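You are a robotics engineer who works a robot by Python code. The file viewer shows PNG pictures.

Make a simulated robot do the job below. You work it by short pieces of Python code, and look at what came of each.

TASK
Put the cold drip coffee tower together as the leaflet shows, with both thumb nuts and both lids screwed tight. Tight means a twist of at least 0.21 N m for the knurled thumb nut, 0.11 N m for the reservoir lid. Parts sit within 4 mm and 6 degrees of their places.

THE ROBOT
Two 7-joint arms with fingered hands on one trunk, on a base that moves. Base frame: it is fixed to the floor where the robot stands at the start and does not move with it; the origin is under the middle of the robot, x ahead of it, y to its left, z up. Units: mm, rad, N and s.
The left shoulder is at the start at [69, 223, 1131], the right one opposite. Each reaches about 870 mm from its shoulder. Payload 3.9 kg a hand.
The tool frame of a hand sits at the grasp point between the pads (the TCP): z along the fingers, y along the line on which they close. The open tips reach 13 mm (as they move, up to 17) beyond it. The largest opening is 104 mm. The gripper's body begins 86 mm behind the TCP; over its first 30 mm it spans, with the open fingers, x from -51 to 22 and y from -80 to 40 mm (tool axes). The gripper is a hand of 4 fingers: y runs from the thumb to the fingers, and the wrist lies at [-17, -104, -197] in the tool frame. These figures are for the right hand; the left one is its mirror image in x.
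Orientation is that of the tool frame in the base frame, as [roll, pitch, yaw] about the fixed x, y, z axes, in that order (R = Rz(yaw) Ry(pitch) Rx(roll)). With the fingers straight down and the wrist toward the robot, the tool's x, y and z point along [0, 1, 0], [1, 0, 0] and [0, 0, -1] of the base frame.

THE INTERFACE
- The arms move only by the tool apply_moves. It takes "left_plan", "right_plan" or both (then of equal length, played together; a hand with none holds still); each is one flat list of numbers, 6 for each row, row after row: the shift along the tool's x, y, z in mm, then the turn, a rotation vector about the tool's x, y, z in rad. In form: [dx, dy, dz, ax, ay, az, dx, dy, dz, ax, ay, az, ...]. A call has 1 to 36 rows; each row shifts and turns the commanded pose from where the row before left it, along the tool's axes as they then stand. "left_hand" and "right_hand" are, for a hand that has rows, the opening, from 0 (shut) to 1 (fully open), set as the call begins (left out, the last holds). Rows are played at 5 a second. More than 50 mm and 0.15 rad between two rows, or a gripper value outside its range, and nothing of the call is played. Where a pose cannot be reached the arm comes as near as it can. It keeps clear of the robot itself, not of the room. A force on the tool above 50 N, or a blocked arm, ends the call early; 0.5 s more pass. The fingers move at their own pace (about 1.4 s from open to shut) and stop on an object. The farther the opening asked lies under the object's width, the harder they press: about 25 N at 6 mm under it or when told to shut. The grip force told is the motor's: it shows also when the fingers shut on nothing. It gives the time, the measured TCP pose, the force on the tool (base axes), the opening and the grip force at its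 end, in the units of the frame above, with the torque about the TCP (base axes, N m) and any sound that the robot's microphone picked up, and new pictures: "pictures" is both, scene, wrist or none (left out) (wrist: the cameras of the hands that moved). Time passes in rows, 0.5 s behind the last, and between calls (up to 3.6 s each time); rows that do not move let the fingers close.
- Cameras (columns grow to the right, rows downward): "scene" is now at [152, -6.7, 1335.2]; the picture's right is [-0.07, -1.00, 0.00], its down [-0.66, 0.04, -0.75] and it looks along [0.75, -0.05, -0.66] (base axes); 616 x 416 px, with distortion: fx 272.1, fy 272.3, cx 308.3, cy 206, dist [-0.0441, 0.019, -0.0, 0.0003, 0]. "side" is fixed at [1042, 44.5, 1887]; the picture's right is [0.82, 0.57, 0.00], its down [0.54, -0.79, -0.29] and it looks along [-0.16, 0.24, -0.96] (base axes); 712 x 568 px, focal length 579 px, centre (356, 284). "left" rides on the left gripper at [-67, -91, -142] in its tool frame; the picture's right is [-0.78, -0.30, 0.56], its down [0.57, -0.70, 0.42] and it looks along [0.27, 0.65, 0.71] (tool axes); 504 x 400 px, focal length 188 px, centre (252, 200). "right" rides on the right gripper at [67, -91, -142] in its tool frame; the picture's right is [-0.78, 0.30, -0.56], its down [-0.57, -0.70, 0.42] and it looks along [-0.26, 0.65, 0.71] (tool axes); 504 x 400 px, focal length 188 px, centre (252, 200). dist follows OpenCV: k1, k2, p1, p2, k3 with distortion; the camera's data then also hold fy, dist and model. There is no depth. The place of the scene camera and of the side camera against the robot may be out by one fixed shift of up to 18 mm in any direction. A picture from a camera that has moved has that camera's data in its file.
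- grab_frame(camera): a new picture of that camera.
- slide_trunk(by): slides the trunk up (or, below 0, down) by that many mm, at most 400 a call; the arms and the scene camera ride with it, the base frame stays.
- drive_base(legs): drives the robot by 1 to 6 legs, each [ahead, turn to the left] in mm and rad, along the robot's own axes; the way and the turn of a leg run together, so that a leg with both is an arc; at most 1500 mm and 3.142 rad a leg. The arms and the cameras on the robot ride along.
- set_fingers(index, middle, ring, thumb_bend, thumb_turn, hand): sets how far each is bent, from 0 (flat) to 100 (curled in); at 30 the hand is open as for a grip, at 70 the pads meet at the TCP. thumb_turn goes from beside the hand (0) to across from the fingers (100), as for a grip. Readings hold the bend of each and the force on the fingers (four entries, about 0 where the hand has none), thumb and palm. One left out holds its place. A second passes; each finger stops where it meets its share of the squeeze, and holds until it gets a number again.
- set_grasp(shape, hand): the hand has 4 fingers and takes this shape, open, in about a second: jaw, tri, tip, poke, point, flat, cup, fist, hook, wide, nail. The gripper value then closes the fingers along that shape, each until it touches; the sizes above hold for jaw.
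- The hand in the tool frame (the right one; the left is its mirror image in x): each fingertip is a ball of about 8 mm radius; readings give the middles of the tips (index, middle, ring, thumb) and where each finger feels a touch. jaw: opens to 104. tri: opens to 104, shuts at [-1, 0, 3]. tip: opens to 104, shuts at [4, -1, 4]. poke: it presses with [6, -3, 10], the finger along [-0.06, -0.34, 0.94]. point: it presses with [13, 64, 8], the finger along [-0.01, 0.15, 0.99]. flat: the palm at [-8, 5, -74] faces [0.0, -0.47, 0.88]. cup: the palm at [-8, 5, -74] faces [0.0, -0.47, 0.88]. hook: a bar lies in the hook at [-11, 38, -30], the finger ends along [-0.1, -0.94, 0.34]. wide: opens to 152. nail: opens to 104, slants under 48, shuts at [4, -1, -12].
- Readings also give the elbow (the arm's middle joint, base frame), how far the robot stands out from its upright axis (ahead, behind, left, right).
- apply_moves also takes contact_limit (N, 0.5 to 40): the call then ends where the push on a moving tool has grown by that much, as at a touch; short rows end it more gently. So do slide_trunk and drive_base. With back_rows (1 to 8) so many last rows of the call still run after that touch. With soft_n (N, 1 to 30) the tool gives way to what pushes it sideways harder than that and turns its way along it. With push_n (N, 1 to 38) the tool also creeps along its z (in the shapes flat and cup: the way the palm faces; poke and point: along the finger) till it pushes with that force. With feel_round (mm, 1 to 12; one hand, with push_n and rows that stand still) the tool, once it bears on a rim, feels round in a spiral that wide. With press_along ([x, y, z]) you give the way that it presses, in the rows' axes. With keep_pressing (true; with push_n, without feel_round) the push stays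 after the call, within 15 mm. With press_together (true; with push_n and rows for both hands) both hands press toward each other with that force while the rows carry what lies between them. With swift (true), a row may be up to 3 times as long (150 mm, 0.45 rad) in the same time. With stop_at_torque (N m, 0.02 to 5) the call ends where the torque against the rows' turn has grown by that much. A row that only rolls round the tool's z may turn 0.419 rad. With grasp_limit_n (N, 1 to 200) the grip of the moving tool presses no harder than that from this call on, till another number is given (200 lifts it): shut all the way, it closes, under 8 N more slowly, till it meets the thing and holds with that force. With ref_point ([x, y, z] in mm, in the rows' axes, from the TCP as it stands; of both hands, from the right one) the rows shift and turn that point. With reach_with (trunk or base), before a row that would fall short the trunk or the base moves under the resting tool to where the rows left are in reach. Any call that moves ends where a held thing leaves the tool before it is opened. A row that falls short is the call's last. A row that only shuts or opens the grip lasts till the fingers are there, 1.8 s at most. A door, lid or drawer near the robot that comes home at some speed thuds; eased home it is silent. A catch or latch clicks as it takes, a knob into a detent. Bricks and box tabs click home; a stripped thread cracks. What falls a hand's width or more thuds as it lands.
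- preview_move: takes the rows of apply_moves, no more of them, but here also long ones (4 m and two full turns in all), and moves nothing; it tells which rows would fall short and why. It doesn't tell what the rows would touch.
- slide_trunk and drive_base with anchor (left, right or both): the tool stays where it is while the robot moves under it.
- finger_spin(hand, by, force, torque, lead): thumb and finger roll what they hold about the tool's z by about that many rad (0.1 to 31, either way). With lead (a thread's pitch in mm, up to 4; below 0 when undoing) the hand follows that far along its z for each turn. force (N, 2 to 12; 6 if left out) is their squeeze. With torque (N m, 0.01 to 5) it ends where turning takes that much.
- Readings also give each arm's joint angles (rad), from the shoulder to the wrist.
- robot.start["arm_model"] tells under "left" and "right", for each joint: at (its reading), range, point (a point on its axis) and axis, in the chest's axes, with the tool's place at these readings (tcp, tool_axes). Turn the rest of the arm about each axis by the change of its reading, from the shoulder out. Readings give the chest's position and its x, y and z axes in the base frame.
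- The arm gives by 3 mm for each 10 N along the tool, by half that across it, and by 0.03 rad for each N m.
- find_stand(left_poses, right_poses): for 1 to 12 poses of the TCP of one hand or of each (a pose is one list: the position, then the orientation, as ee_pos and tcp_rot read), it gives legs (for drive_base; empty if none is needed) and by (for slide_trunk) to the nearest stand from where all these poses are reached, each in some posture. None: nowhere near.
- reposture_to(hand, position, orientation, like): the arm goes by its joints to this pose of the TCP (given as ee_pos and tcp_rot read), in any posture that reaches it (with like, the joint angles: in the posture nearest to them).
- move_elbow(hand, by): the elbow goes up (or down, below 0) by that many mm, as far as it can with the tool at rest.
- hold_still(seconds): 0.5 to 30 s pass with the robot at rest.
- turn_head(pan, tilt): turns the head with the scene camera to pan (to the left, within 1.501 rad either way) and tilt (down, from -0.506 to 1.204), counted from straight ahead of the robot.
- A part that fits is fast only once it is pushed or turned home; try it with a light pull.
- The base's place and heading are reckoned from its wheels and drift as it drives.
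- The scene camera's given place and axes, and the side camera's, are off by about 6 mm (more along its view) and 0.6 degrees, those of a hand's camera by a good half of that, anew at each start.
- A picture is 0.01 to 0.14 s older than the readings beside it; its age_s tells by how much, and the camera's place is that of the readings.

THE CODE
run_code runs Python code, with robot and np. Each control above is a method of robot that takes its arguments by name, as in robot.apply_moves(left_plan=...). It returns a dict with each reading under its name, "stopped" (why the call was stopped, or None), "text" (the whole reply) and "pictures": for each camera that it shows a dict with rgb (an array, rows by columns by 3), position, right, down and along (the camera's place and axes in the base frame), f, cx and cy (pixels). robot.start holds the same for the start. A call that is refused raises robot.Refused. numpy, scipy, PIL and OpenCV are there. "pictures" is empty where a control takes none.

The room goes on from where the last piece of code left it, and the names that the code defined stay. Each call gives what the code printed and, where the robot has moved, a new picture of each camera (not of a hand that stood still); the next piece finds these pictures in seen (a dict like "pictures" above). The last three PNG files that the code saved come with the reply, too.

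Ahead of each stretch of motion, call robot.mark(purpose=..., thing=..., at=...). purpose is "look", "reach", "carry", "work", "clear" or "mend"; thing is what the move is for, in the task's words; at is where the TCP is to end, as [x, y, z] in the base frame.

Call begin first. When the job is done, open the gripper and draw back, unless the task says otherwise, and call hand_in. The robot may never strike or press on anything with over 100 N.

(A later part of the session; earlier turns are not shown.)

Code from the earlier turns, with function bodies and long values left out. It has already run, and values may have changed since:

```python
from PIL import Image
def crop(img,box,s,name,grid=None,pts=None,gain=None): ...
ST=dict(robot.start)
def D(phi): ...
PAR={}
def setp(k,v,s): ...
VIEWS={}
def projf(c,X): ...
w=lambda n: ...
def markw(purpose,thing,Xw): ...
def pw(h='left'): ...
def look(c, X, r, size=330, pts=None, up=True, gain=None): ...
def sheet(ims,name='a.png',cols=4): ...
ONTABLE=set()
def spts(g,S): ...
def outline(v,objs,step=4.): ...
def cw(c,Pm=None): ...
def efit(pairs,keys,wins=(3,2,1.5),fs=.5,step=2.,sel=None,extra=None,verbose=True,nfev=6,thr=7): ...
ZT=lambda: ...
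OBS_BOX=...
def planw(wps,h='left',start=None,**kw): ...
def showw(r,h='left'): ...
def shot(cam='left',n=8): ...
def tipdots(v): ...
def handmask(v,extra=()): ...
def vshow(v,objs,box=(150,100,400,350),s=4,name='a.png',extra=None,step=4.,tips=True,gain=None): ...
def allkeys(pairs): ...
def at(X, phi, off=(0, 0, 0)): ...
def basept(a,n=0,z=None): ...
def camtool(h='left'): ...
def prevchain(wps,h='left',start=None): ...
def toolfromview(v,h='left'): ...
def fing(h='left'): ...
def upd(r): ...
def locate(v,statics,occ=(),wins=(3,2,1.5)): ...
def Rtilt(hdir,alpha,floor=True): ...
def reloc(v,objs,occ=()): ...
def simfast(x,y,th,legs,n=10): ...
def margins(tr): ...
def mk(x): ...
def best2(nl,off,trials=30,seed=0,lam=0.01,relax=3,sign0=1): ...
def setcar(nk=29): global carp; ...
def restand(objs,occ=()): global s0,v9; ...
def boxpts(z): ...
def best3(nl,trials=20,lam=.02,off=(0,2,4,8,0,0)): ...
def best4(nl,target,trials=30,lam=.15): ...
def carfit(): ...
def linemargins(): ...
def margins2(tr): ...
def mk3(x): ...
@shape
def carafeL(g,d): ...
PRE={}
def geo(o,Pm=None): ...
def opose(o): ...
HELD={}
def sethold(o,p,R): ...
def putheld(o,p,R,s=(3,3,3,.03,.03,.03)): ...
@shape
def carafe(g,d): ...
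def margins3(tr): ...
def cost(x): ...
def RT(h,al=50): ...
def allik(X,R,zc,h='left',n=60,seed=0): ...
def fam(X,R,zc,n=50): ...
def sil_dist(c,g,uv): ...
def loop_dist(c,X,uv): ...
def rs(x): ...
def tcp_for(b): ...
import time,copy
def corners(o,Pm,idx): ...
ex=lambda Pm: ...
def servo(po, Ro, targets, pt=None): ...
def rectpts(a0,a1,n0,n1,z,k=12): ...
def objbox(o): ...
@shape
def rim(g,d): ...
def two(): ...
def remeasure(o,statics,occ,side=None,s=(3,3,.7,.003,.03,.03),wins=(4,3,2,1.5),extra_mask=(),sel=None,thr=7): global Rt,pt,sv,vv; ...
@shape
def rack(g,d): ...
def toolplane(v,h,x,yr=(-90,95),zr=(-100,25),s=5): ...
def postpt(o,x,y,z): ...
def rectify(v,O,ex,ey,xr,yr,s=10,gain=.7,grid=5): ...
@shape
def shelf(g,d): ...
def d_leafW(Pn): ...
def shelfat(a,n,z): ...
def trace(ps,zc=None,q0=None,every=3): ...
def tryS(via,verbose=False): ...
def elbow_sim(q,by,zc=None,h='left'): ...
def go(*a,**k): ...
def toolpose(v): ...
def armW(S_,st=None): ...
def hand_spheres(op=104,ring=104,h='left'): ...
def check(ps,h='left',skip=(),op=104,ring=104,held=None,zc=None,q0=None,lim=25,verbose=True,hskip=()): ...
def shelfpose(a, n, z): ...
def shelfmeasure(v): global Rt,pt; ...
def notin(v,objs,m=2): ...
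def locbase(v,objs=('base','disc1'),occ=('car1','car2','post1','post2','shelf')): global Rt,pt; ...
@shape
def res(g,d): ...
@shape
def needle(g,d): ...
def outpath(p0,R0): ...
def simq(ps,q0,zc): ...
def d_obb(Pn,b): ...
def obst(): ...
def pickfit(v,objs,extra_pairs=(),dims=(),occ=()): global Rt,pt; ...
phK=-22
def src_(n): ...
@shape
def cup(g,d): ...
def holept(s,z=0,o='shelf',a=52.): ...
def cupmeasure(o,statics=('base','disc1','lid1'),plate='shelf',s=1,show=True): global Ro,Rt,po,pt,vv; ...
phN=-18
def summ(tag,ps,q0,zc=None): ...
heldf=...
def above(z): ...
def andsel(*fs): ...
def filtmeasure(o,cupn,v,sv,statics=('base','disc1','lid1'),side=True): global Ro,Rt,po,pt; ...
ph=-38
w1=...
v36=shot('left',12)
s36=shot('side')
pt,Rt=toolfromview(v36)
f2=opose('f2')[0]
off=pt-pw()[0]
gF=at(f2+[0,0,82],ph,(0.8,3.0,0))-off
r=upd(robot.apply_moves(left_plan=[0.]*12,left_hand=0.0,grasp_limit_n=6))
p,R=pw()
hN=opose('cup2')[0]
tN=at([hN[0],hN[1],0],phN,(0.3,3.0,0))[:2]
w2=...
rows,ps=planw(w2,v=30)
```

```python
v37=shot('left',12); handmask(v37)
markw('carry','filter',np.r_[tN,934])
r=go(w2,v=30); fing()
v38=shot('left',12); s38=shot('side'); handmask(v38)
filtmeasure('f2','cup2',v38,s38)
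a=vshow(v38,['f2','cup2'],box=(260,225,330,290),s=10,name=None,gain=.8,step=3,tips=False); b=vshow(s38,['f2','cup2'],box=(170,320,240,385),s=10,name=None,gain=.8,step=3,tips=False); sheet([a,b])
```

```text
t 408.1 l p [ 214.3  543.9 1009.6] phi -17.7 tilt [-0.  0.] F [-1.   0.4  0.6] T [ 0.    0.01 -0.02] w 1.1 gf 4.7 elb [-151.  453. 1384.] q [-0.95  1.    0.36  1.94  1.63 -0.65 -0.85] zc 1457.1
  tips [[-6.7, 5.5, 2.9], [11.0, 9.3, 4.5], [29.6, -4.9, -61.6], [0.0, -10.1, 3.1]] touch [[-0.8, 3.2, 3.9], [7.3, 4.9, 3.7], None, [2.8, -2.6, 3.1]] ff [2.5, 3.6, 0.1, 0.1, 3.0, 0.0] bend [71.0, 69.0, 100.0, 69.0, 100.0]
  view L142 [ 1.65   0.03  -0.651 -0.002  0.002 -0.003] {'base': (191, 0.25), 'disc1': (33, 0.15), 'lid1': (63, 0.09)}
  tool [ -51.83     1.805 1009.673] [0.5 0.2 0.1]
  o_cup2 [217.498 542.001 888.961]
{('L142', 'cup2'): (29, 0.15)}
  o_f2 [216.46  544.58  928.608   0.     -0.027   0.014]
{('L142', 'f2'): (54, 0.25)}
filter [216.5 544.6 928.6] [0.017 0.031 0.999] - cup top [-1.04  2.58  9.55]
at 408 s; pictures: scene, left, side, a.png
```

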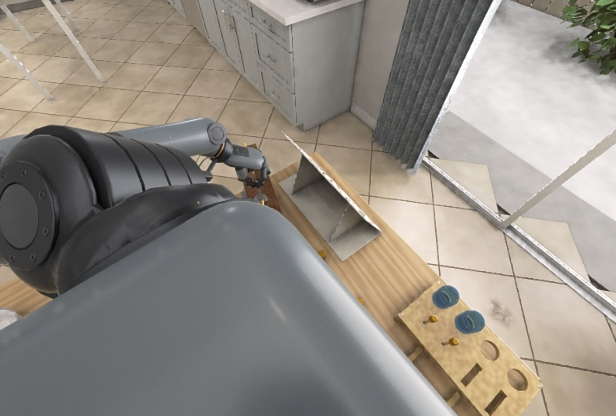

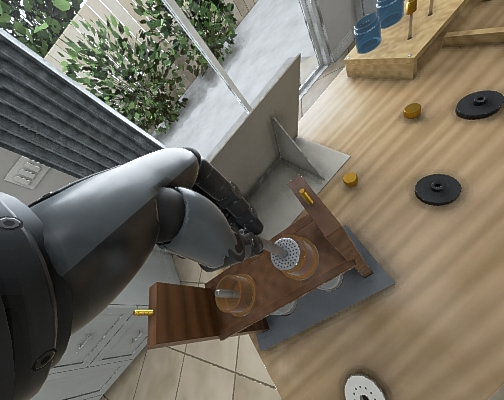

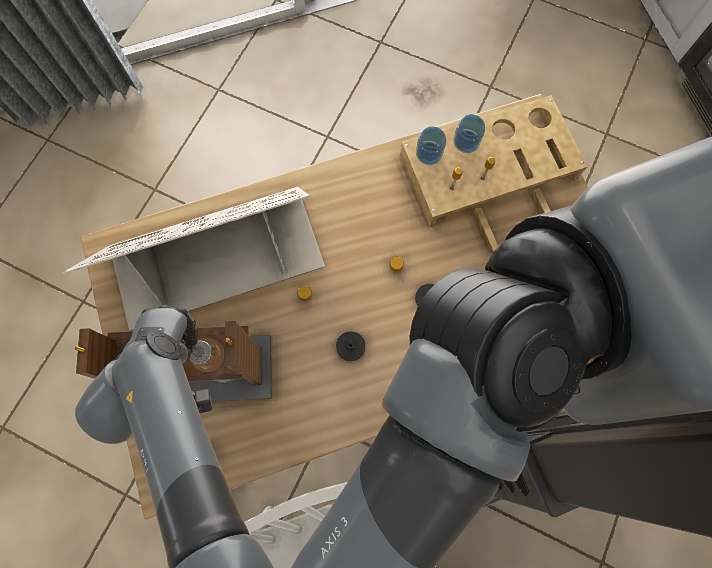

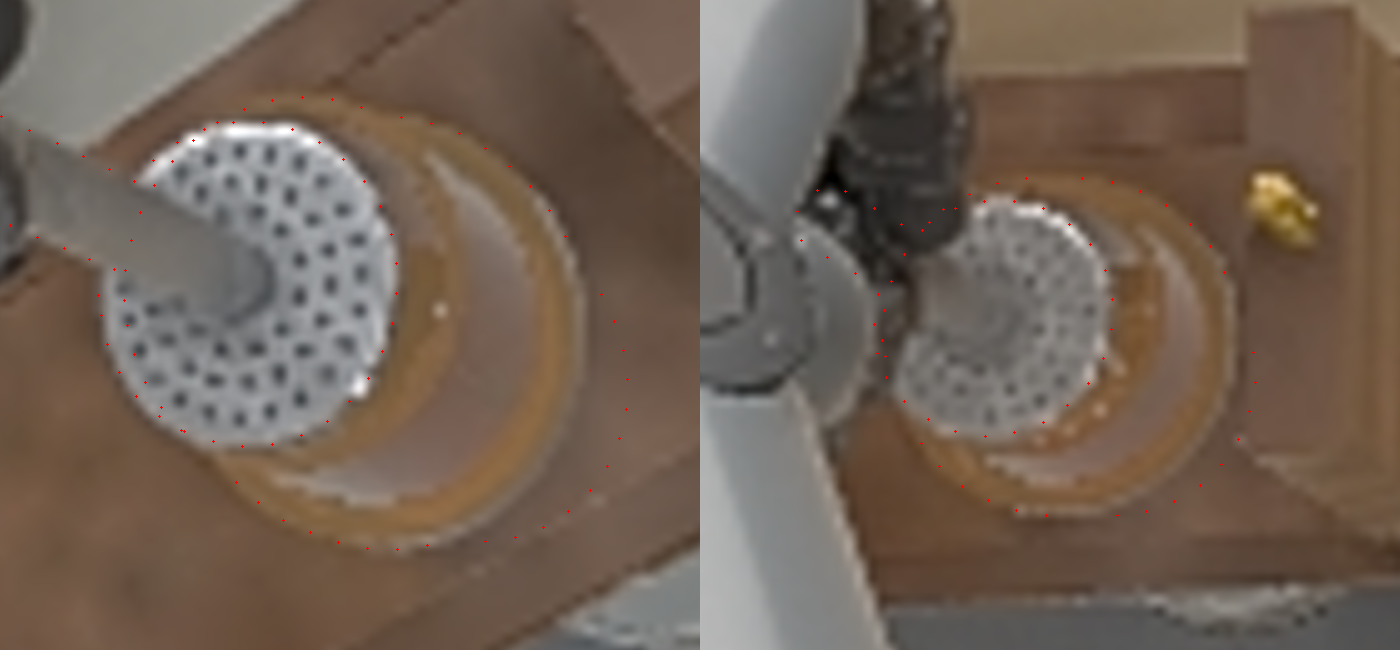

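```python
p,R=pw(); d=np.array([1.0,-2.3,0])
r=go([(p+d+[0,0,-4],R,1),(p+d+[0,0,-79.5],R)],v=5,contact_limit=2.2,chk=dict(op=10,ring=-30,skip=('f2',),lim=20)); fing()
```

```text
rows 18 ikfail [] q [-0.75  0.93  0.15  1.74  1.6  -0.59 -0.97] min|q6| 0.59 elbow [-129.  450. 1333.] near {('hand', 'cup2'): (0, 17)}
t 412.2 l p [214.8 543.7 933.6] phi -17.7 tilt [-0.  0.] F [ 0.5  0.5 -0.5] T [-0.02 -0.02 -0.01] w 1.6 gf 4.5 elb [-129.  445. 1335.] q [-0.76  0.92  0.17  1.74  1.6  -0.61 -0.98] zc 1457.1
   > stopped in row 18 (left hand): the force on the tool changed by as much as was asked; the commanded pose now lies on the row's line, as far along as the tool got
  tips [[-7.3, 5.3, 4.6], [10.7, 9.3, 2.7], [29.6, -4.9, -61.6], [0.3, -9.1, 3.0]] touch [[-1.3, 2.9, 3.8], [7.0, 6.1, 2.8], None, [1.9, -3.4, 3.0]] ff [2.7, 4.2, 0.0, 0.0, 3.7, 0.1] bend [71.0, 70.0, 100.0, 69.0, 100.0]
at 412 s; pictures: scene, left, side
```

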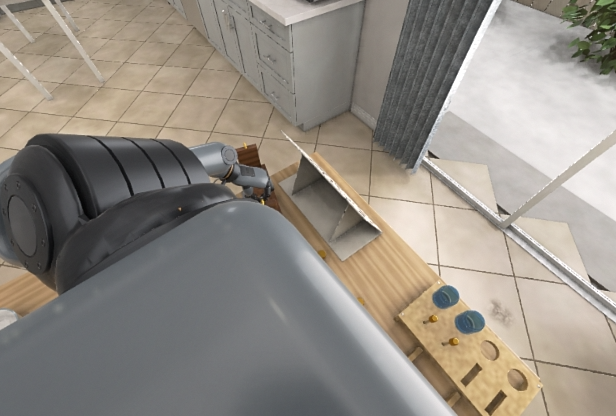

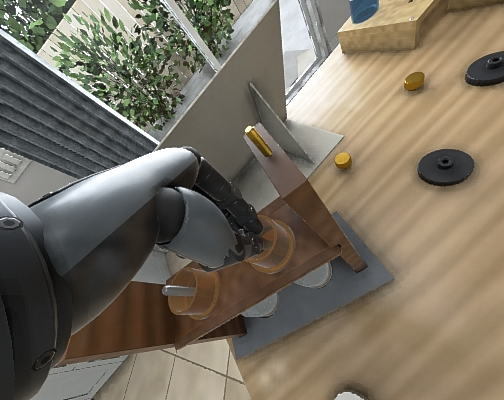

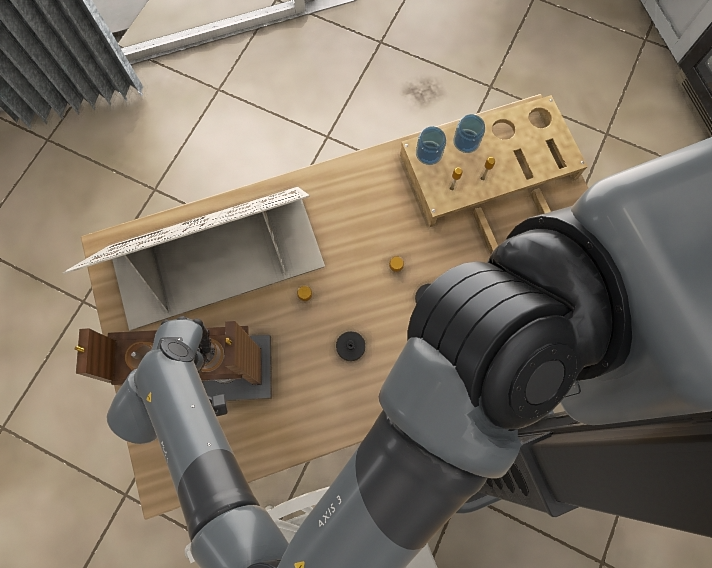

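```python
PRE.pop('f2',None); ONTABLE.discard('f2'); setp('o_f2',np.r_[opose('cup2')[0][:2],851.3],[1,1,.5])
def bestviews(X,n=8,cams=('left','right'),after=0,maxang=1.0):
    out=[]
    for nm,c in VIEWS.items():
        if c['cam'] in cams and 'ST' in c and c['st']>=after:
            cc=w(nm); d=np.array(X)-cc['position']; D_=np.linalg.norm(d)
            if d@cc['along']/D_>np.cos(maxang):
                uv=projf(cc,np.array(X)[None])[0]
                if 15<uv[0]<490 and 15<uv[1]<385 and not(c['cam']=='left' and uv[0]<265 and 140<uv[1]<400-0.4*uv[0]+10): out.append((round(D_),nm,round(np.degrees(np.arcsin(-d[2]/D_)))))
    return sorted(out)[:n]
for o in('disc1','disc2'):
    X=opose(o)[0]+[0,0,10]; bv=bestviews(X,12); print(o,bv)
    sheet([look(nm,X,42,size=280,gain=.9) for _,nm,_ in bv],name='a.png' if o=='disc1' else 'b.png',cols=4)
```

```text
disc1 [(322, 'L114', 66), (329, 'L112', 63), (339, 'L109', 60), (347, 'L106', 57), (362, 'L127', 78), (390, 'L125', 79), (406, 'L85', 64), (421, 'L137', 80), (472, 'L83', 68), (480, 'L79', 60), (581, 'L18', 19), (584, 'L41', 56)]
disc2 [(782, 'R51', 54), (795, 'L104', 22), (796, 'L106', 21), (800, 'L109', 22), (802, 'L112', 21), (803, 'L114', 21)]
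at 412 s; pictures: a.png, b.png
```

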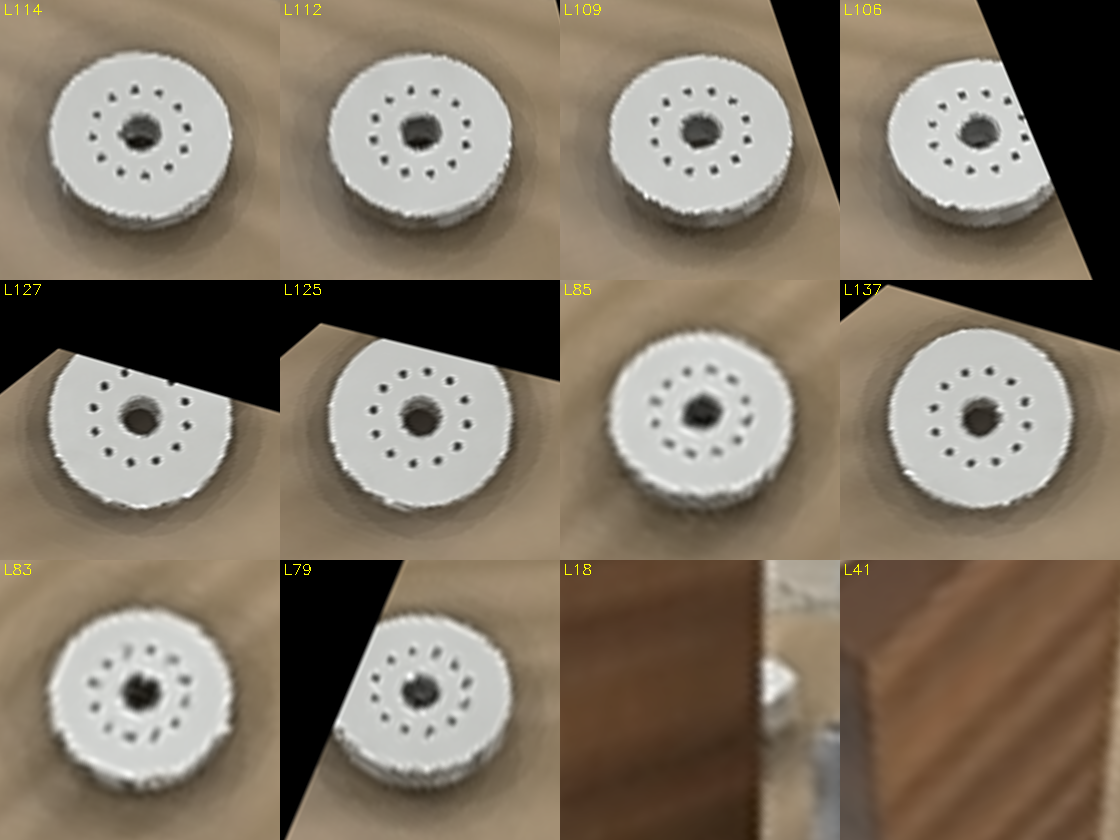

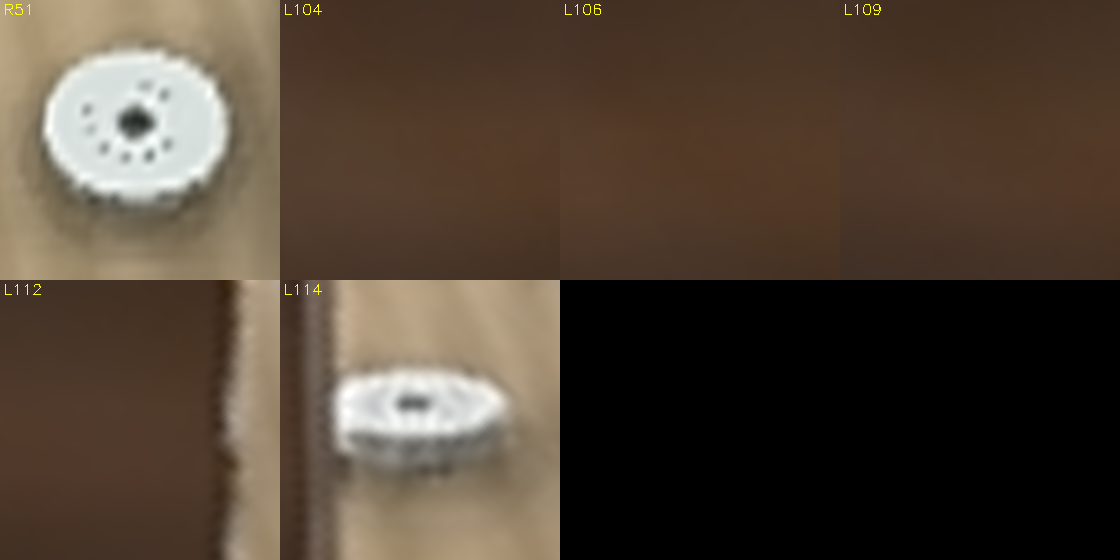

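```python
X=opose('disc2')[0]+[0,0,8]; bv=bestviews(X,8,maxang=1.15); print(bv)
ims=[look(nm,X,40,size=400,gain=.9) for nm in ('L134','L136','L114')]
X=opose('disc1')[0]+[0,0,8]
ims+=[look(nm,X,40,size=400,gain=.9) for nm in ('L106','L109','L18')]
sheet(ims,cols=3)
import glob
print(sorted(glob.glob('*.png')))
X=np.array([440,500,860.]); print(bestviews(X,10,cams=('left','right','scene','scene2')))
print([k for k in VIEWS][:30])
```

```text
[(275, 'L101', 48), (784, 'R51', 54), (796, 'L104', 22), (797, 'L106', 22), (801, 'L109', 22), (803, 'L112', 22), (804, 'L114', 22)]
['a.png', 'b.png', 'c.png']
[(340, 'L93', 46), (352, 'L88', 47), (364, 'L86', 50), (376, 'L128', 30), (395, 'L127', 35), (411, 'L125', 38), (433, 'L137', 41), (452, 'L40', 52), (462, 'L27', 51), (467, 'L37', 50)]
['S0', 'C0', 'L0', 'R0', 'L1', 'R1', 'C2', 'R2', 'C3', 'R3', 'L3', 'C4', 'R4', 'L4', 'C5', 'R5', 'L5', 'C6', 'R6', 'L6', 'L11', 'C12', 'L13', 'S15', 'L16', 'S17', 'L18', 'L19', 'L20', 'S21']
at 412 s; pictures: a.png
```

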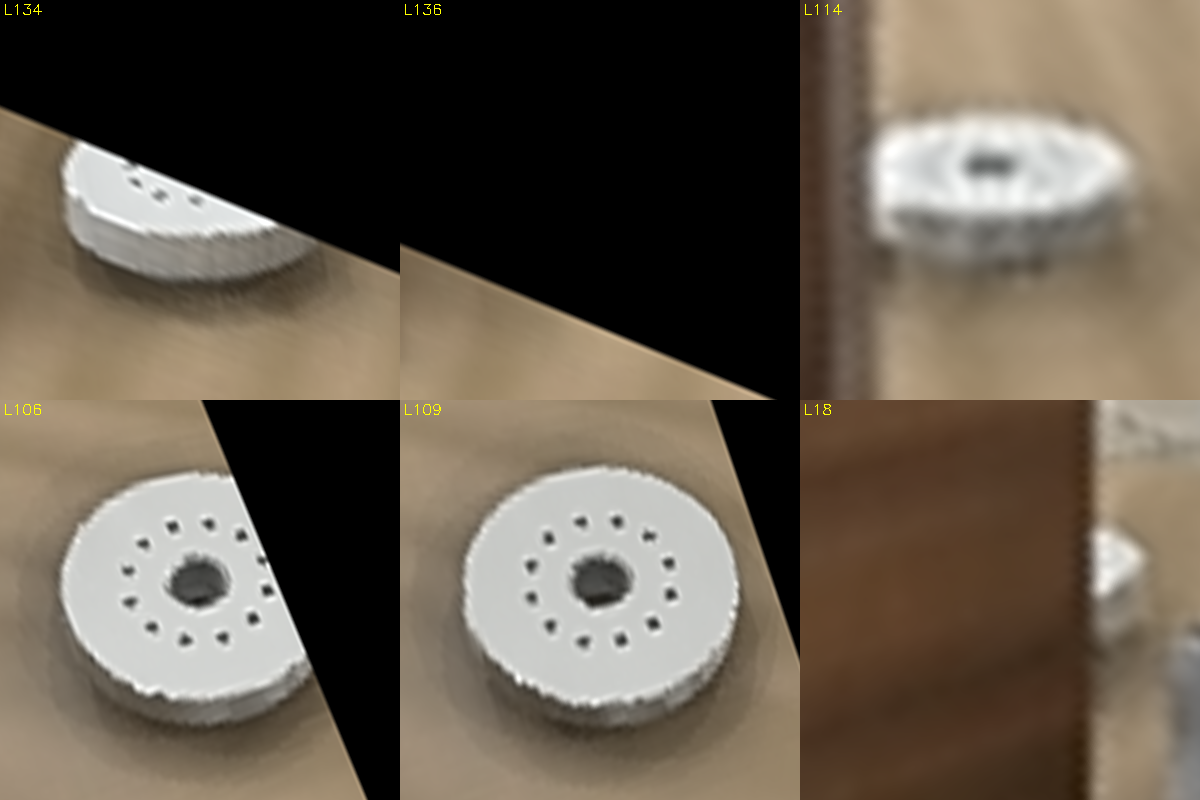

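```python
bak=copy.deepcopy(PAR)
setp('d_disc',[27.1,15,10,6.1],[.4,3,2,.5])
for o in('disc1','disc2'): setp('o_'+o,PAR['o_'+o],[2,2,.01])
prs=[(v,'disc1') for v in('L106','L109','L112','L114','L125','L127','L137','L85',s38,s36)]+[(v,'disc2') for v in('L101','L134','L114')]
print(efit(prs,['o_disc1','o_disc2','d_disc'],wins=(2,1.5,1.2),fs=.4,verbose=2))
ims=[look(nm,opose(o)[0]+[0,0,8],40,size=400,gain=.9,pts=outline(nm,[o],5)) for nm,o in (('L134','disc2'),('L101','disc2'),('L114','disc2'),('L106','disc1'),('L125','disc1'),(s38,'disc1'))]
sheet(ims,cols=3)
```

```text
o_disc1 [ 68.308 636.502   0.002] +- [0.046 0.027 0.01 ]
  o_disc2 [ 79.69  -46.159  -0.002] +- [0.101 0.078 0.01 ]
  d_disc [26.92 14.87  9.1   5.8 ] +- [0.029 0.12  0.14  0.043]
{('L106', 'disc1'): (81, 0.29), ('L109', 'disc1'): (106, 0.15), ('L112', 'disc1'): (101, 0.13), ('L114', 'disc1'): (97, 0.13), ('L125', 'disc1'): (92, 0.26), ('L127', 'disc1'): (91, 0.22), ('L137', 'disc1'): (107, 0.16), ('L85', 'disc1'): (54, 0.16), ('S143', 'disc1'): (24, 0.51), ('S140', 'disc1'): (57, 0.3), ('L101', 'disc2'): (90, 0.13), ('L134', 'disc2'): (31, 0.34), ('L114', 'disc2'): (24, 0.21)}
at 412 s; pictures: a.png
```

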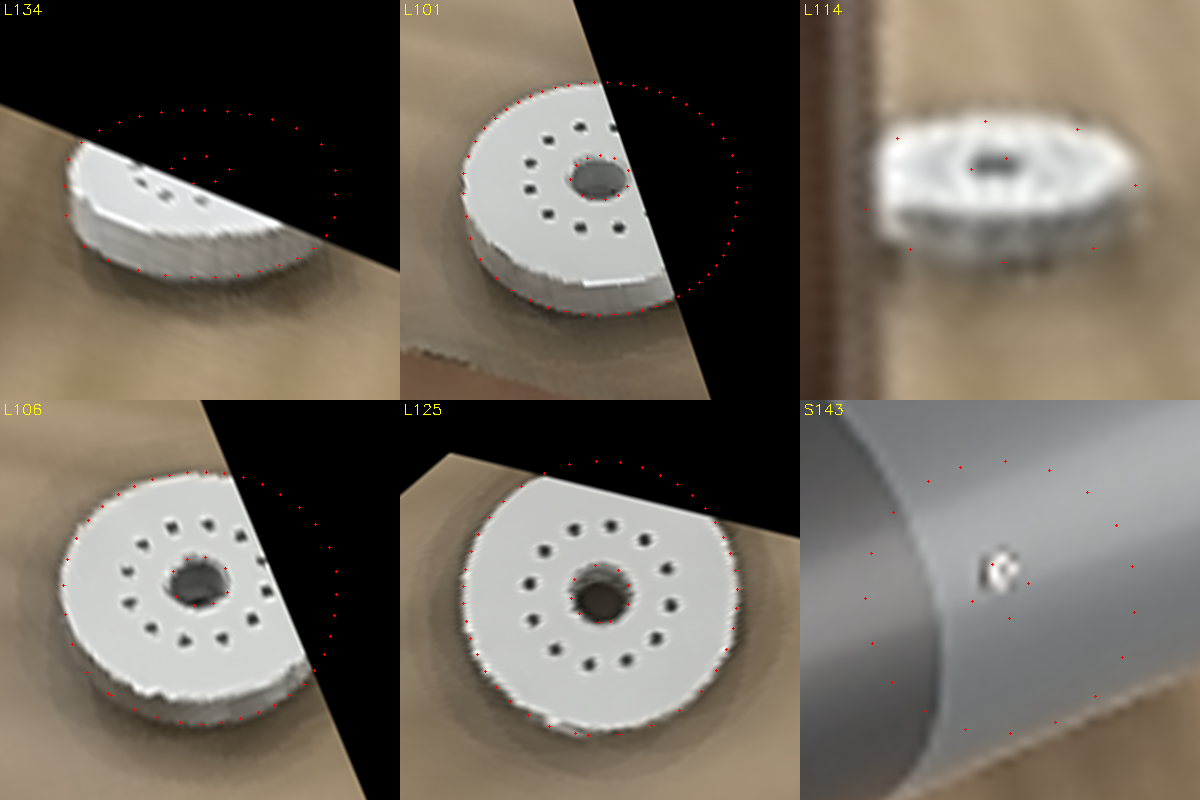

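```python
setp('d_disc',[27.0,15,9.4,5.9],[.2,.4,.4,.2])
p,R=pw(); d1=opose('disc1')[0]; d2=opose('disc2')[0]; cF=opose('cup1')[0]; cN=opose('cup2')[0]
heldd=(np.array([[18*np.cos(a),18*np.sin(a),5] for a in np.arange(8)*np.pi/4]),np.full(8,9.5))
for ph in(-110,-95,-80,-60,-40,-18,10,40,60):
    gD=at(d1+[0,0,14],ph,(0.3,-0.8,0))
    w1=[(p+[0,0,35],R,15),(basept(-48,105,965),phN,40),(gD+[0,0,150],(ph+phN)/2 if 0 else ph,50),(gD,ph)]
    rows,ps=planw(w1,v=40); q=summ('reach %d'%ph,ps,ST['left_joint angles']); check(ps,op=66,ring=-30,skip=('cup2','f2','disc1','table'),lim=30)
    w2=[(gD+[0,0,150],ph,50),(basept(35,110,965),phK,40),(basept(52,0,972),phK,12),(basept(52,0,928),phK)]
    rows,ps=planw(w2,v=30,start=ps[-1]); summ('   carry',ps,q); check(ps,op=50,ring=-30,q0=q,held=heldd,skip=('disc1','table','f1','cup1'),lim=30)
```

```text
reach -110 20 bad 5 maxstep 0.42 q [-0.    0.81 -0.4   0.53  1.59 -1.41 -2.81] minq6 0.61 maxq4 1.83
rows 20 ikfail [15, 16, 17, 18, 19] q [-0.    0.81 -0.4   0.52  1.6  -1.41 -2.81] min|q6| 0.61 elbow [  48.  440. 1249.] near {('arm', 'post2'): (21, 16), ('arm', 'f1'): (29, 18)}
   carry 22 bad 4 maxstep 0.14 q [-0.4   1.13 -0.02  1.21  2.07 -0.78 -1.41] minq6 0.77 maxq4 1.36
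rows 22 ikfail [0, 1, 2, 3] q [-0.4   1.12 -0.02  1.21  2.07 -0.79 -1.41] min|q6| 0.77 elbow [ -38.  493. 1337.] near {('arm', 'post2'): (21, 2), ('hand', 'post2'): (12, 19), ('hand', 'post2_stud'): (15, 21), ('held', 'post2'): (27, 19), ('hand', 'shelf'): (28, 21), ('held', 'shelf'): (25, 21)}
reach -95 18 bad 5 maxstep 0.53 q [ 0.1   0.74 -0.21  0.25  1.57 -1.43 -2.91] minq6 0.61 maxq4 1.83
rows 18 ikfail [13, 14, 15, 16, 17] q [-0.03  0.78 -0.19  0.46  1.59 -1.43 -2.79] min|q6| 0.61 elbow [  44.  438. 1247.] near {}
   carry 20 bad 19 maxstep 1.86 q [ 2.94  1.65  0.29  0.06  2.24 -1.98 -2.97] minq6 0.67 maxq4 0.25
rows 20 ikfail [0, 1, 2, 3, 5, 6, 7, 8, 9, 10, 11, 12, 13, 14, 15, 16, 17, 18, 19] q [-1.12  2.54  1.37  0.06  2.83 -1.98 -2.97] min|q6| 1.19 elbow [ 189.  419. 1609.] near {('hand', 'post2'): (12, 17), ('hand', 'post2_stud'): (15, 19), ('held', 'post2'): (27, 17), ('hand', 'shelf'): (28, 19), ('held', 'shelf'): (25, 19)}
reach -80 16 bad 5 maxstep 0.59 q [ 0.05  0.74  0.    0.25  1.57 -1.42 -2.76] minq6 0.61 maxq4 1.83
rows 16 ikfail [11, 12, 13, 14, 15] q [-0.08  0.75  0.03  0.47  1.58 -1.42 -2.66] min|q6| 0.61 elbow [  29.  435. 1244.] near {('hand', 'chair'): (10, 15)}
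   carry 18 bad 17 maxstep 3.42 q [-1.12  2.54  1.37  0.06  2.83 -1.98 -2.97] minq6 0.69 maxq4 0.32
rows 18 ikfail [0, 1, 2, 3, 5, 6] q [ 0.87  0.73  2.54  0.86 -0.87 -1.43 -2.3 ] min|q6| 0.71 elbow [ 218.  431. 1330.] near {('hand', 'chair'): (25, 0), ('hand', 'post2'): (12, 15), ('hand', 'post2_stud'): (15, 17), ('held', 'post2'): (27, 15), ('hand', 'shelf'): (28, 17), ('held', 'shelf'): (25, 17)}
reach -60 14 bad 5 maxstep 0.51 q [-0.13  0.7   0.29  0.46  1.57 -1.36 -2.47] minq6 0.61 maxq4 1.83
rows 14 ikfail [9, 10, 11, 12, 13] q [-0.04  0.72  0.28  0.31  1.56 -1.34 -2.54] min|q6| 0.61 elbow [  39.  436. 1245.] near {('hand', 'chair'): (6, 13)}
   carry 16 bad 4 maxstep 0.27 q [-0.35  0.8   0.37  1.24  1.56 -1.05 -1.32] minq6 1.05 maxq4 1.41
rows 16 ikfail [0, 1, 2, 3, 4, 5, 6, 7, 8, 9, 10, 11, 12, 13, 14, 15] q [ 2.94  2.54  1.62  0.06  2.83 -1.98 -1.94] min|q6| 0.42 elbow [ -16.  482. 1369.] near {('hand', 'chair'): (22, 0), ('hand', 'post2'): (12, 13), ('hand', 'post2_stud'): (15, 15), ('held', 'post2'): (27, 13), ('hand', 'shelf'): (28, 15), ('held', 'shelf'): (25, 15)}
reach -40 12 bad 4 maxstep 0.35 q [-0.27  0.6   0.5   0.68  1.56 -1.23 -2.18] minq6 0.61 maxq4 1.83
rows 12 ikfail [8, 9, 10, 11] q [-0.27  0.6   0.51  0.68  1.56 -1.23 -2.18] min|q6| 0.61 elbow [ -29.  408. 1230.] near {('hand', 'chair'): (6, 11)}
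   carry 15 bad 3 maxstep 0.28 q [-0.32  0.73  0.44  1.24  1.47 -1.11 -1.32] minq6 1.11 maxq4 1.41
rows 15 ikfail [0, 1, 2, 4, 5, 6, 11, 12, 13, 14] q [ 2.94  2.54  2.34  0.73 -0.12  0.81  0.98] min|q6| 0.57 elbow [   4.  487. 1373.] near {('hand', 'chair'): (22, 0), ('hand', 'post2'): (12, 12), ('hand', 'post2_stud'): (15, 14), ('held', 'post2'): (27, 12), ('hand', 'shelf'): (28, 14), ('held', 'shelf'): (25, 14)}
reach -18 12 bad 3 maxstep 0.38 q [-0.22  0.55  0.66  0.57  1.56 -1.09 -2.03] minq6 0.61 maxq4 1.83
rows 12 ikfail [9, 10, 11] q [-0.04  0.69  0.69  0.17  1.57 -1.11 -2.24] min|q6| 0.61 elbow [  33.  436. 1245.] near {('hand', 'chair'): (6, 11)}
   carry 15 bad 2 maxstep 0.28 q [-0.3   0.69  0.49  1.24  1.41 -1.15 -1.33] minq6 1.1 maxq4 1.41
rows 15 ikfail [0, 1] q [-0.3   0.69  0.49  1.24  1.41 -1.15 -1.33] min|q6| 1.13 elbow [ -37.  429. 1249.] near {('hand', 'chair'): (19, 0), ('hand', 'post2'): (12, 12), ('hand', 'post2_stud'): (15, 14), ('held', 'post2'): (27, 12), ('hand', 'shelf'): (28, 14), ('held', 'shelf'): (25, 14)}
reach 10 12 bad 2 maxstep 0.58 q [-0.04  0.66  0.86  0.12  1.62 -0.87 -2.04] minq6 0.58 maxq4 1.83
rows 12 ikfail [10, 11] q [-0.02  0.68  0.88  0.06  1.61 -0.87 -2.07] min|q6| 0.58 elbow [  35.  439. 1247.] near {('hand', 'chair'): (2, 11)}
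   carry 16 bad 1 maxstep 0.35 q [-0.29  0.68  0.51  1.24  1.39 -1.16 -1.33] minq6 0.84 maxq4 1.44
rows 16 ikfail [0, 1, 2, 3, 4, 8, 9, 10, 11, 12, 13, 14, 15] q [ 2.94  2.32  2.05  0.96 -2.83 -0.66 -1.97] min|q6| 0.54 elbow [   5.  507. 1427.] near {('hand', 'chair'): (9, 0), ('hand', 'post2'): (12, 13), ('hand', 'post2_stud'): (15, 15), ('held', 'post2'): (27, 13), ('hand', 'shelf'): (28, 15), ('held', 'shelf'): (25, 15)}
reach 40 16 bad 0 maxstep 0.44 q [-0.33  0.77 -0.65  0.76  1.31  0.3   0.18] minq6 0.01 maxq4 1.83
rows 16 ikfail [] q [-0.33  0.77 -0.65  0.76  1.31  0.3   0.18] min|q6| 0.01 elbow [ -47.  420. 1245.] near {('hand', 'chair'): (6, 15), ('arm', 'chair'): (27, 15)}
   carry 19 bad 0 maxstep 0.55 q [-0.4   0.97  0.17  1.23  1.81 -0.9  -1.34] minq6 0.12 maxq4 1.58
rows 19 ikfail [] q [-0.4   0.97  0.17  1.23  1.81 -0.9  -1.34] min|q6| 0.12 elbow [ -48.  473. 1305.] near {('hand', 'chair'): (13, 0), ('hand', 'post2'): (12, 16), ('hand', 'post2_stud'): (15, 18), ('held', 'post2'): (27, 16), ('hand', 'shelf'): (28, 18), ('held', 'shelf'): (25, 18)}
reach 60 18 bad 0 maxstep 0.3 q [-0.33  0.28  0.47  0.82  0.44 -0.11  0.19] minq6 0.11 maxq4 1.83
rows 18 ikfail [] q [-0.33  0.28  0.47  0.82  0.44 -0.11  0.19] min|q6| 0.11 elbow [ -48.  325. 1191.] near {('hand', 'chair'): (18, 17)}
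   carry 21 bad 0 maxstep 0.42 q [-0.4   0.98  0.16  1.23  1.83 -0.89 -1.35] minq6 0.18 maxq4 1.64
rows 21 ikfail [] q [-0.4   0.98  0.16  1.23  1.83 -0.89 -1.35] min|q6| 0.18 elbow [ -48.  475. 1308.] near {('hand', 'chair'): (24, 0), ('hand', 'post2'): (12, 18), ('hand', 'post2_stud'): (15, 20), ('held', 'post2'): (27, 18), ('hand', 'shelf'): (28, 20), ('held', 'shelf'): (25, 20)}
at 412 s; pictures: none, as the robot has not moved
```

```python
zc0=ST['chest position'][2]
for zc1 in(1385,1350):
  dz=zc0-zc1
  for ph in(-105,-90):
    gD=at(d1+[0,0,14],ph,(0.3,-0.8,0))
    w1=[(p+[0,0,35],R,15),(basept(-48,105,965),phN-8,40),(gD+[0,0,dz+110],ph+15,40),(gD+[0,0,dz+35],ph)]
    rows,ps=planw(w1,v=40); q=summ('zc %d reach %d'%(zc1,ph),ps,ST['left_joint angles']); check(ps,op=66,ring=-30,skip=('cup2','f2','disc1','table'),lim=30)
    rows,ps=planw([(gD,ph)],v=10,start=(gD+[0,0,35],D(ph))); q=summ('   down',ps,q,zc1); check(ps,op=66,ring=-30,q0=q,zc=zc1,skip=('disc1','table'),lim=30)
    w2=[(gD+[0,0,110],ph+10,50),(basept(35,115,960),phK-8,45),(basept(52,0,968),phK,12),(basept(52,0,928),phK)]
    rows,ps=planw(w2,v=30,start=ps[-1]); q2=summ('   carry',ps,q,zc1); check(ps,op=50,ring=-30,q0=q,zc=zc1,held=heldd,skip=('disc1','table','f1','cup1'),lim=30)
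```

```text
zc 1385 reach -105 16 bad 2 maxstep 0.35 q [ 0.14  0.87 -0.27  0.25  1.55 -1.52 -2.97] minq6 0.61 maxq4 1.82
rows 16 ikfail [14, 15] q [-0.05  0.92 -0.23  0.57  1.61 -1.5  -2.87] min|q6| 0.61 elbow [  36.  465. 1276.] near {}
   down 6 bad 6 maxstep 0.07 q [ 0.11  0.83 -0.3   0.3   1.58 -1.49 -2.97] minq6 1.49 maxq4 0.32
rows 6 ikfail [0, 1, 2, 3, 4, 5] q [ 0.15  0.82 -0.31  0.22  1.56 -1.49 -2.97] min|q6| 1.48 elbow [  92.  443. 1188.] near {('arm', 'post2'): (11, 1), ('arm', 'f1'): (20, 5), ('arm', 'cup1'): (20, 5)}
   carry 18 bad 18 maxstep 1.72 q [ 2.94  0.45 -0.04  0.06  2.83 -1.98 -2.97] minq6 1.37 maxq4 0.36
rows 18 ikfail [0, 1, 2, 3, 4, 5, 6, 7, 8, 9, 10, 11, 12, 13, 14, 15, 16, 17] q [ 2.94 -0.37 -0.05  0.06  2.83 -1.98 -2.97] min|q6| 1.46 elbow [  66.  -13. 1587.] near {('arm', 'post2'): (19, 1), ('hand', 'post2'): (12, 15), ('hand', 'post2_stud'): (15, 17), ('held', 'post2'): (27, 15), ('hand', 'shelf'): (28, 17), ('held', 'shelf'): (25, 17)}
zc 1385 reach -90 14 bad 2 maxstep 0.41 q [ 0.05  0.88 -0.08  0.32  1.57 -1.53 -2.82] minq6 0.61 maxq4 1.82
rows 14 ikfail [12, 13] q [ 0.22  0.86 -0.11  0.06  1.52 -1.52 -2.95] min|q6| 0.61 elbow [ 107.  455. 1277.] near {}
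   down 6 bad 6 maxstep 0.08 q [ 0.1   0.83 -0.11  0.24  1.56 -1.5  -2.86] minq6 1.5 maxq4 0.24
rows 6 ikfail [0, 1, 2, 3, 4, 5] q [ 0.1   0.83 -0.11  0.24  1.56 -1.5  -2.86] min|q6| 1.48 elbow [  77.  450. 1191.] near {('hand', 'chair'): (24, 5)}
   carry 17 bad 17 maxstep 2.2 q [ 2.94  2.54  1.62  0.06  2.83 -1.98 -2.07] minq6 0.49 maxq4 0.24
rows 17 ikfail [0, 1] q [-0.59  1.06  0.32  1.46  1.83 -0.91 -1.18] min|q6| 0.91 elbow [ -82.  483. 1274.] near {('hand', 'post2'): (12, 14), ('hand', 'post2_stud'): (15, 16), ('held', 'post2'): (27, 14), ('hand', 'shelf'): (28, 16), ('held', 'shelf'): (25, 16)}
zc 1350 reach -105 16 bad 0 maxstep 0.19 q [-0.18  0.96 -0.09  0.76  1.58 -1.56 -2.78] minq6 0.61 maxq4 1.82
rows 16 ikfail [] q [-0.18  0.96 -0.09  0.76  1.58 -1.56 -2.78] min|q6| 0.61 elbow [   4.  473. 1289.] near {}
   down 6 bad 3 maxstep 0.14 q [ 0.03  0.9  -0.25  0.44  1.59 -1.52 -2.93] minq6 1.52 maxq4 0.72
rows 6 ikfail [3, 4, 5] q [ 0.12  0.87 -0.28  0.28  1.57 -1.52 -2.97] min|q6| 1.51 elbow [  82.  455. 1163.] near {('arm', 'post2'): (11, 5), ('arm', 'cup1'): (24, 5), ('arm', 'shelf'): (27, 5), ('arm', 'f1'): (29, 5)}
   carry 18 bad 0 maxstep 0.34 q [-0.77  1.33  0.27  1.51  2.18 -0.76 -1.24] minq6 0.76 maxq4 1.58
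rows 18 ikfail [] q [-0.77  1.33  0.27  1.51  2.18 -0.76 -1.24] min|q6| 0.76 elbow [ -73.  508. 1314.] near {('arm', 'post2'): (16, 0), ('hand', 'post2'): (12, 15), ('hand', 'post2_stud'): (15, 17), ('held', 'post2'): (27, 15), ('hand', 'shelf'): (28, 17), ('held', 'shelf'): (25, 17)}
zc 1350 reach -90 14 bad 0 maxstep 0.2 q [-0.2   0.95 -0.    0.7   1.65 -1.54 -2.64] minq6 0.61 maxq4 1.82
rows 14 ikfail [] q [-0.2   0.95 -0.    0.7   1.65 -1.54 -2.64] min|q6| 0.61 elbow [   0.  472. 1288.] near {}
   down 6 bad 4 maxstep 0.18 q [ 0.08  0.87 -0.09  0.27  1.56 -1.53 -2.84] minq6 1.53 maxq4 0.66
rows 6 ikfail [0, 2, 3, 4, 5] q [-0.01  0.88 -0.05  0.42  1.58 -1.53 -2.78] min|q6| 1.52 elbow [  48.  461. 1165.] near {('hand', 'chair'): (24, 5)}
   carry 17 bad 17 maxstep 2.3 q [ 2.94  2.54  2.54  0.06  0.91 -1.98 -2.26] minq6 0.44 maxq4 0.36
rows 17 ikfail [0, 1, 2, 3, 4, 5, 6, 7, 8, 9] q [ 1.03  1.83 -2.42  1.51  0.71  0.7   0.61] min|q6| 0.69 elbow [  52.  522. 1410.] near {('hand', 'post2'): (12, 14), ('hand', 'post2_stud'): (15, 16), ('held', 'post2'): (27, 14), ('hand', 'shelf'): (28, 16), ('held', 'shelf'): (25, 16)}
at 412 s; pictures: none, as the robot has not moved
```

```python
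pts=np.array([[x,y,z] for x in(-120,-73,-30) for y in np.arange(260,721,20) for z in (865,)],float)
a=crop(VIEWS[s36],(150,420,450,568),4,None,pts=projf(w(s36),pts),grid=20); Image.fromarray(a).save('a.png')
X=np.array([-73,600,850.]); bv=bestviews(X,12,cams=('left','right'),maxang=1.1); print(bv)
out=[]
for nm,c in VIEWS.items():
    if c['cam'] in('scene','scene2'):
        cc=w(nm); d=X-cc['position']
        if d@cc['along']/np.linalg.norm(d)>0.6: out.append((round(np.linalg.norm(d)),nm))
print(sorted(out)[:10])
sheet([look(nm,X,200,size=400,pts=pts) for _,nm,_ in bv[:6]]+[look(nm,X,200,size=400,pts=pts) for _,nm in sorted(out)[:3]],name='b.png',cols=3)
```

```text
[(374, 'L71', 10), (376, 'L67', 15), (378, 'L69', 10), (425, 'L83', 49), (517, 'L37', 45), (541, 'L40', 43), (565, 'L18', 7), (576, 'L16', 14), (586, 'L5', 57), (838, 'L50', 26)]
[(780, 'C73'), (857, 'C107'), (857, 'C113'), (857, 'C115'), (858, 'C111'), (928, 'C91'), (930, 'C64'), (931, 'C12'), (938, 'C0'), (951, 'C121')]
at 412 s; pictures: a.png, b.png
```

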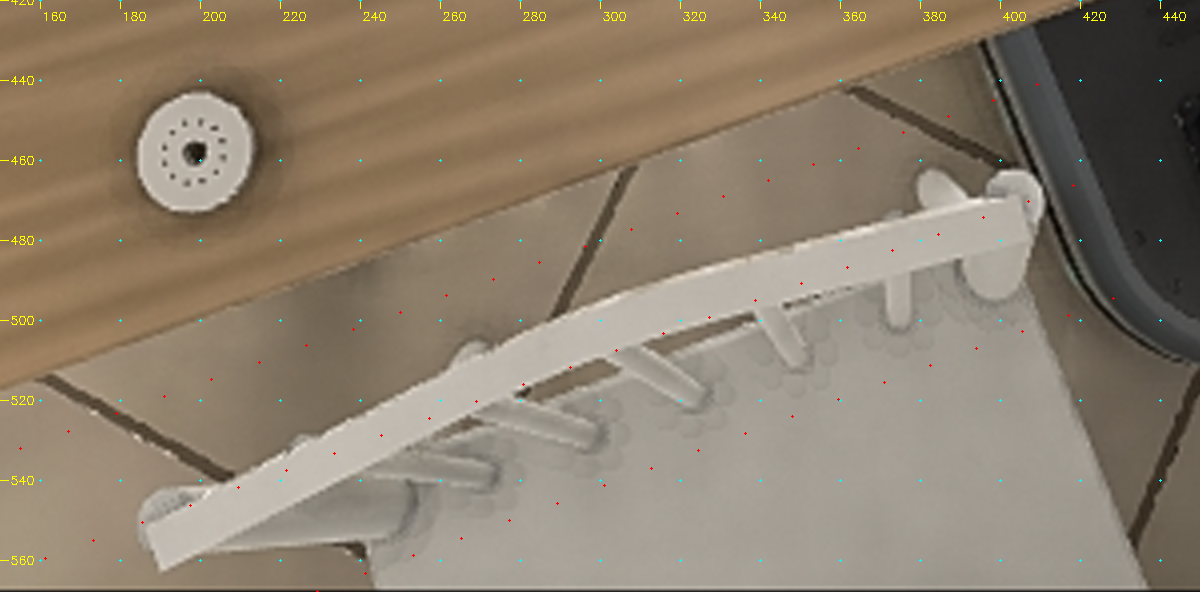

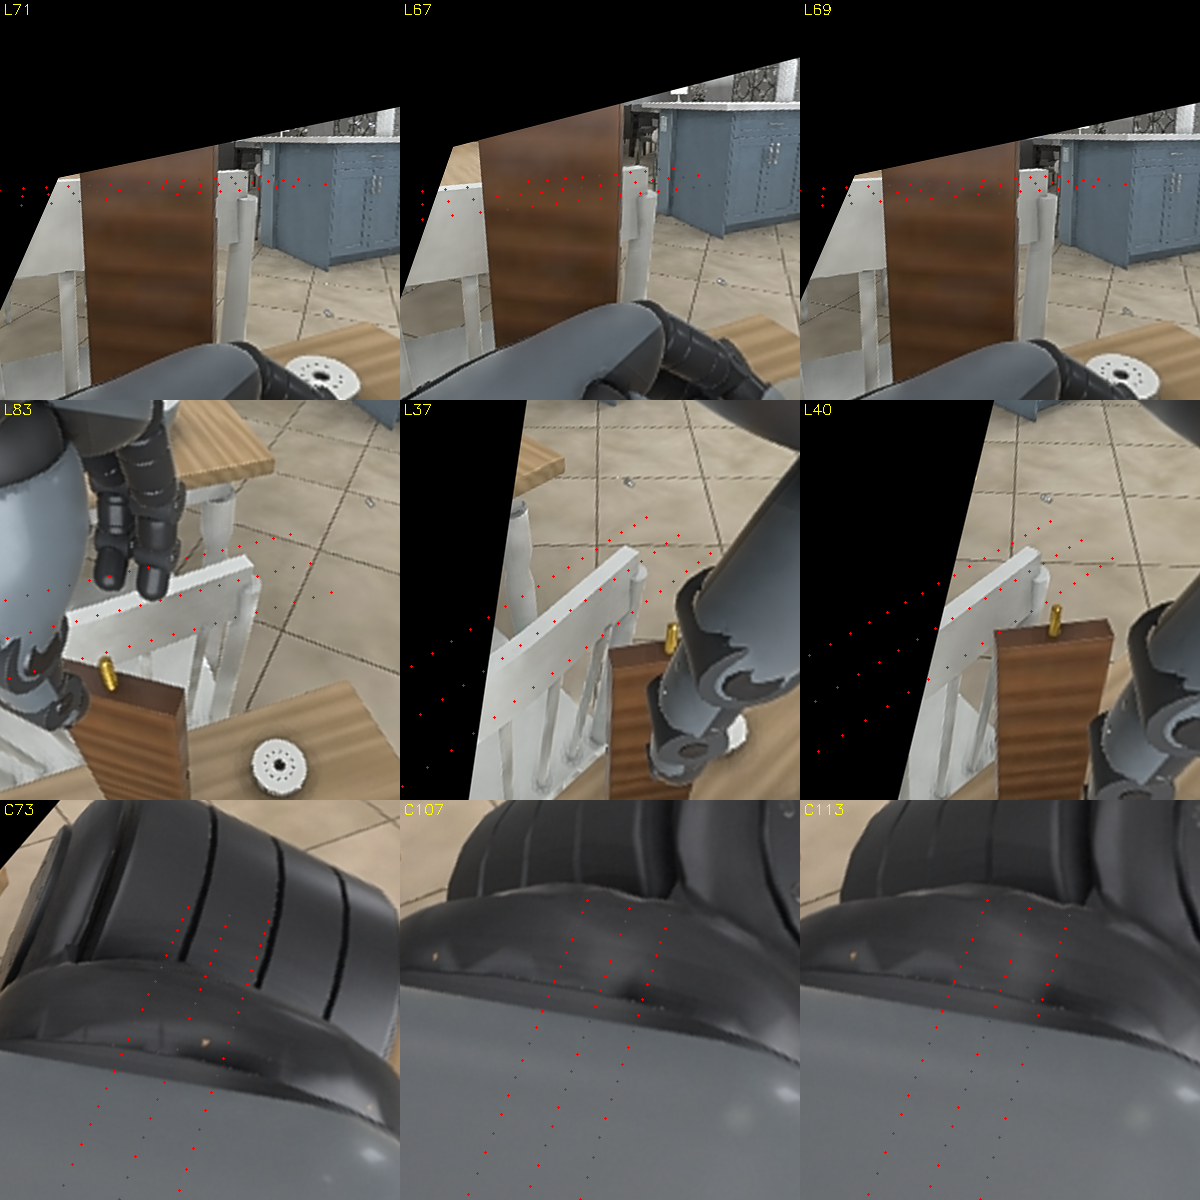

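```python
OBS_BOX['chair']=((-85,478,438),(37,213,438),0)
def clr(X,R,op,skip=(),ring=-30,only=None):
    HP,HR=hand_spheres(op,ring); B=obst(); return {k:round((d_obb(HP@R.T+X,b)-HR).min()) for k,b in B.items() if (only is None or k in only) and k not in skip}
for phx in range(-60,100,10):
    print(phx,[min(clr(np.r_[c_[:2],927.6],D(phx),62,only=('post1','post2','post1_stud','post2_stud')).values()) for c_ in(cF,cN)],clr(d1+[0,0,14],D(phx),66,only=('chair','base','post1','post2')),clr(d2+[0,0,14],D(phx),66,only=('top',)))
```

```text
-60 [6, 1] {'chair': -4, 'base': 54, 'post1': 108, 'post2': 120} {'top': 19}
-50 [9, 6] {'chair': -8, 'base': 50, 'post1': 109, 'post2': 117} {'top': 13}
-40 [9, 14] {'chair': -8, 'base': 47, 'post1': 108, 'post2': 115} {'top': 8}
-30 [12, 21] {'chair': -8, 'base': 46, 'post1': 109, 'post2': 115} {'top': 5}
-20 [11, 28] {'chair': -8, 'base': 47, 'post1': 113, 'post2': 117} {'top': 3}
-10 [8, 32] {'chair': -3, 'base': 46, 'post1': 118, 'post2': 116} {'top': 2}
0 [5, 24] {'chair': 6, 'base': 46, 'post1': 125, 'post2': 113} {'top': 3}
10 [4, 17] {'chair': 6, 'base': 47, 'post1': 133, 'post2': 111} {'top': 2}
20 [4, 10] {'chair': 7, 'base': 50, 'post1': 140, 'post2': 112} {'top': 3}
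30 [1, 5] {'chair': 9, 'base': 54, 'post1': 135, 'post2': 112} {'top': 5}
40 [-3, 0] {'chair': 14, 'base': 60, 'post1': 115, 'post2': 111} {'top': 8}
50 [-6, -4] {'chair': 20, 'base': 66, 'post1': 94, 'post2': 113} {'top': 12}
60 [-7, -7] {'chair': 29, 'base': 74, 'post1': 74, 'post2': 118} {'top': 18}
70 [-6, -8] {'chair': 40, 'base': 82, 'post1': 56, 'post2': 123} {'top': 25}
80 [-6, -8] {'chair': 51, 'base': 91, 'post1': 42, 'post2': 130} {'top': 33}
90 [-7, -7] {'chair': 62, 'base': 84, 'post1': 35, 'post2': 138} {'top': 41}
at 412 s; pictures: none, as the robot has not moved
```

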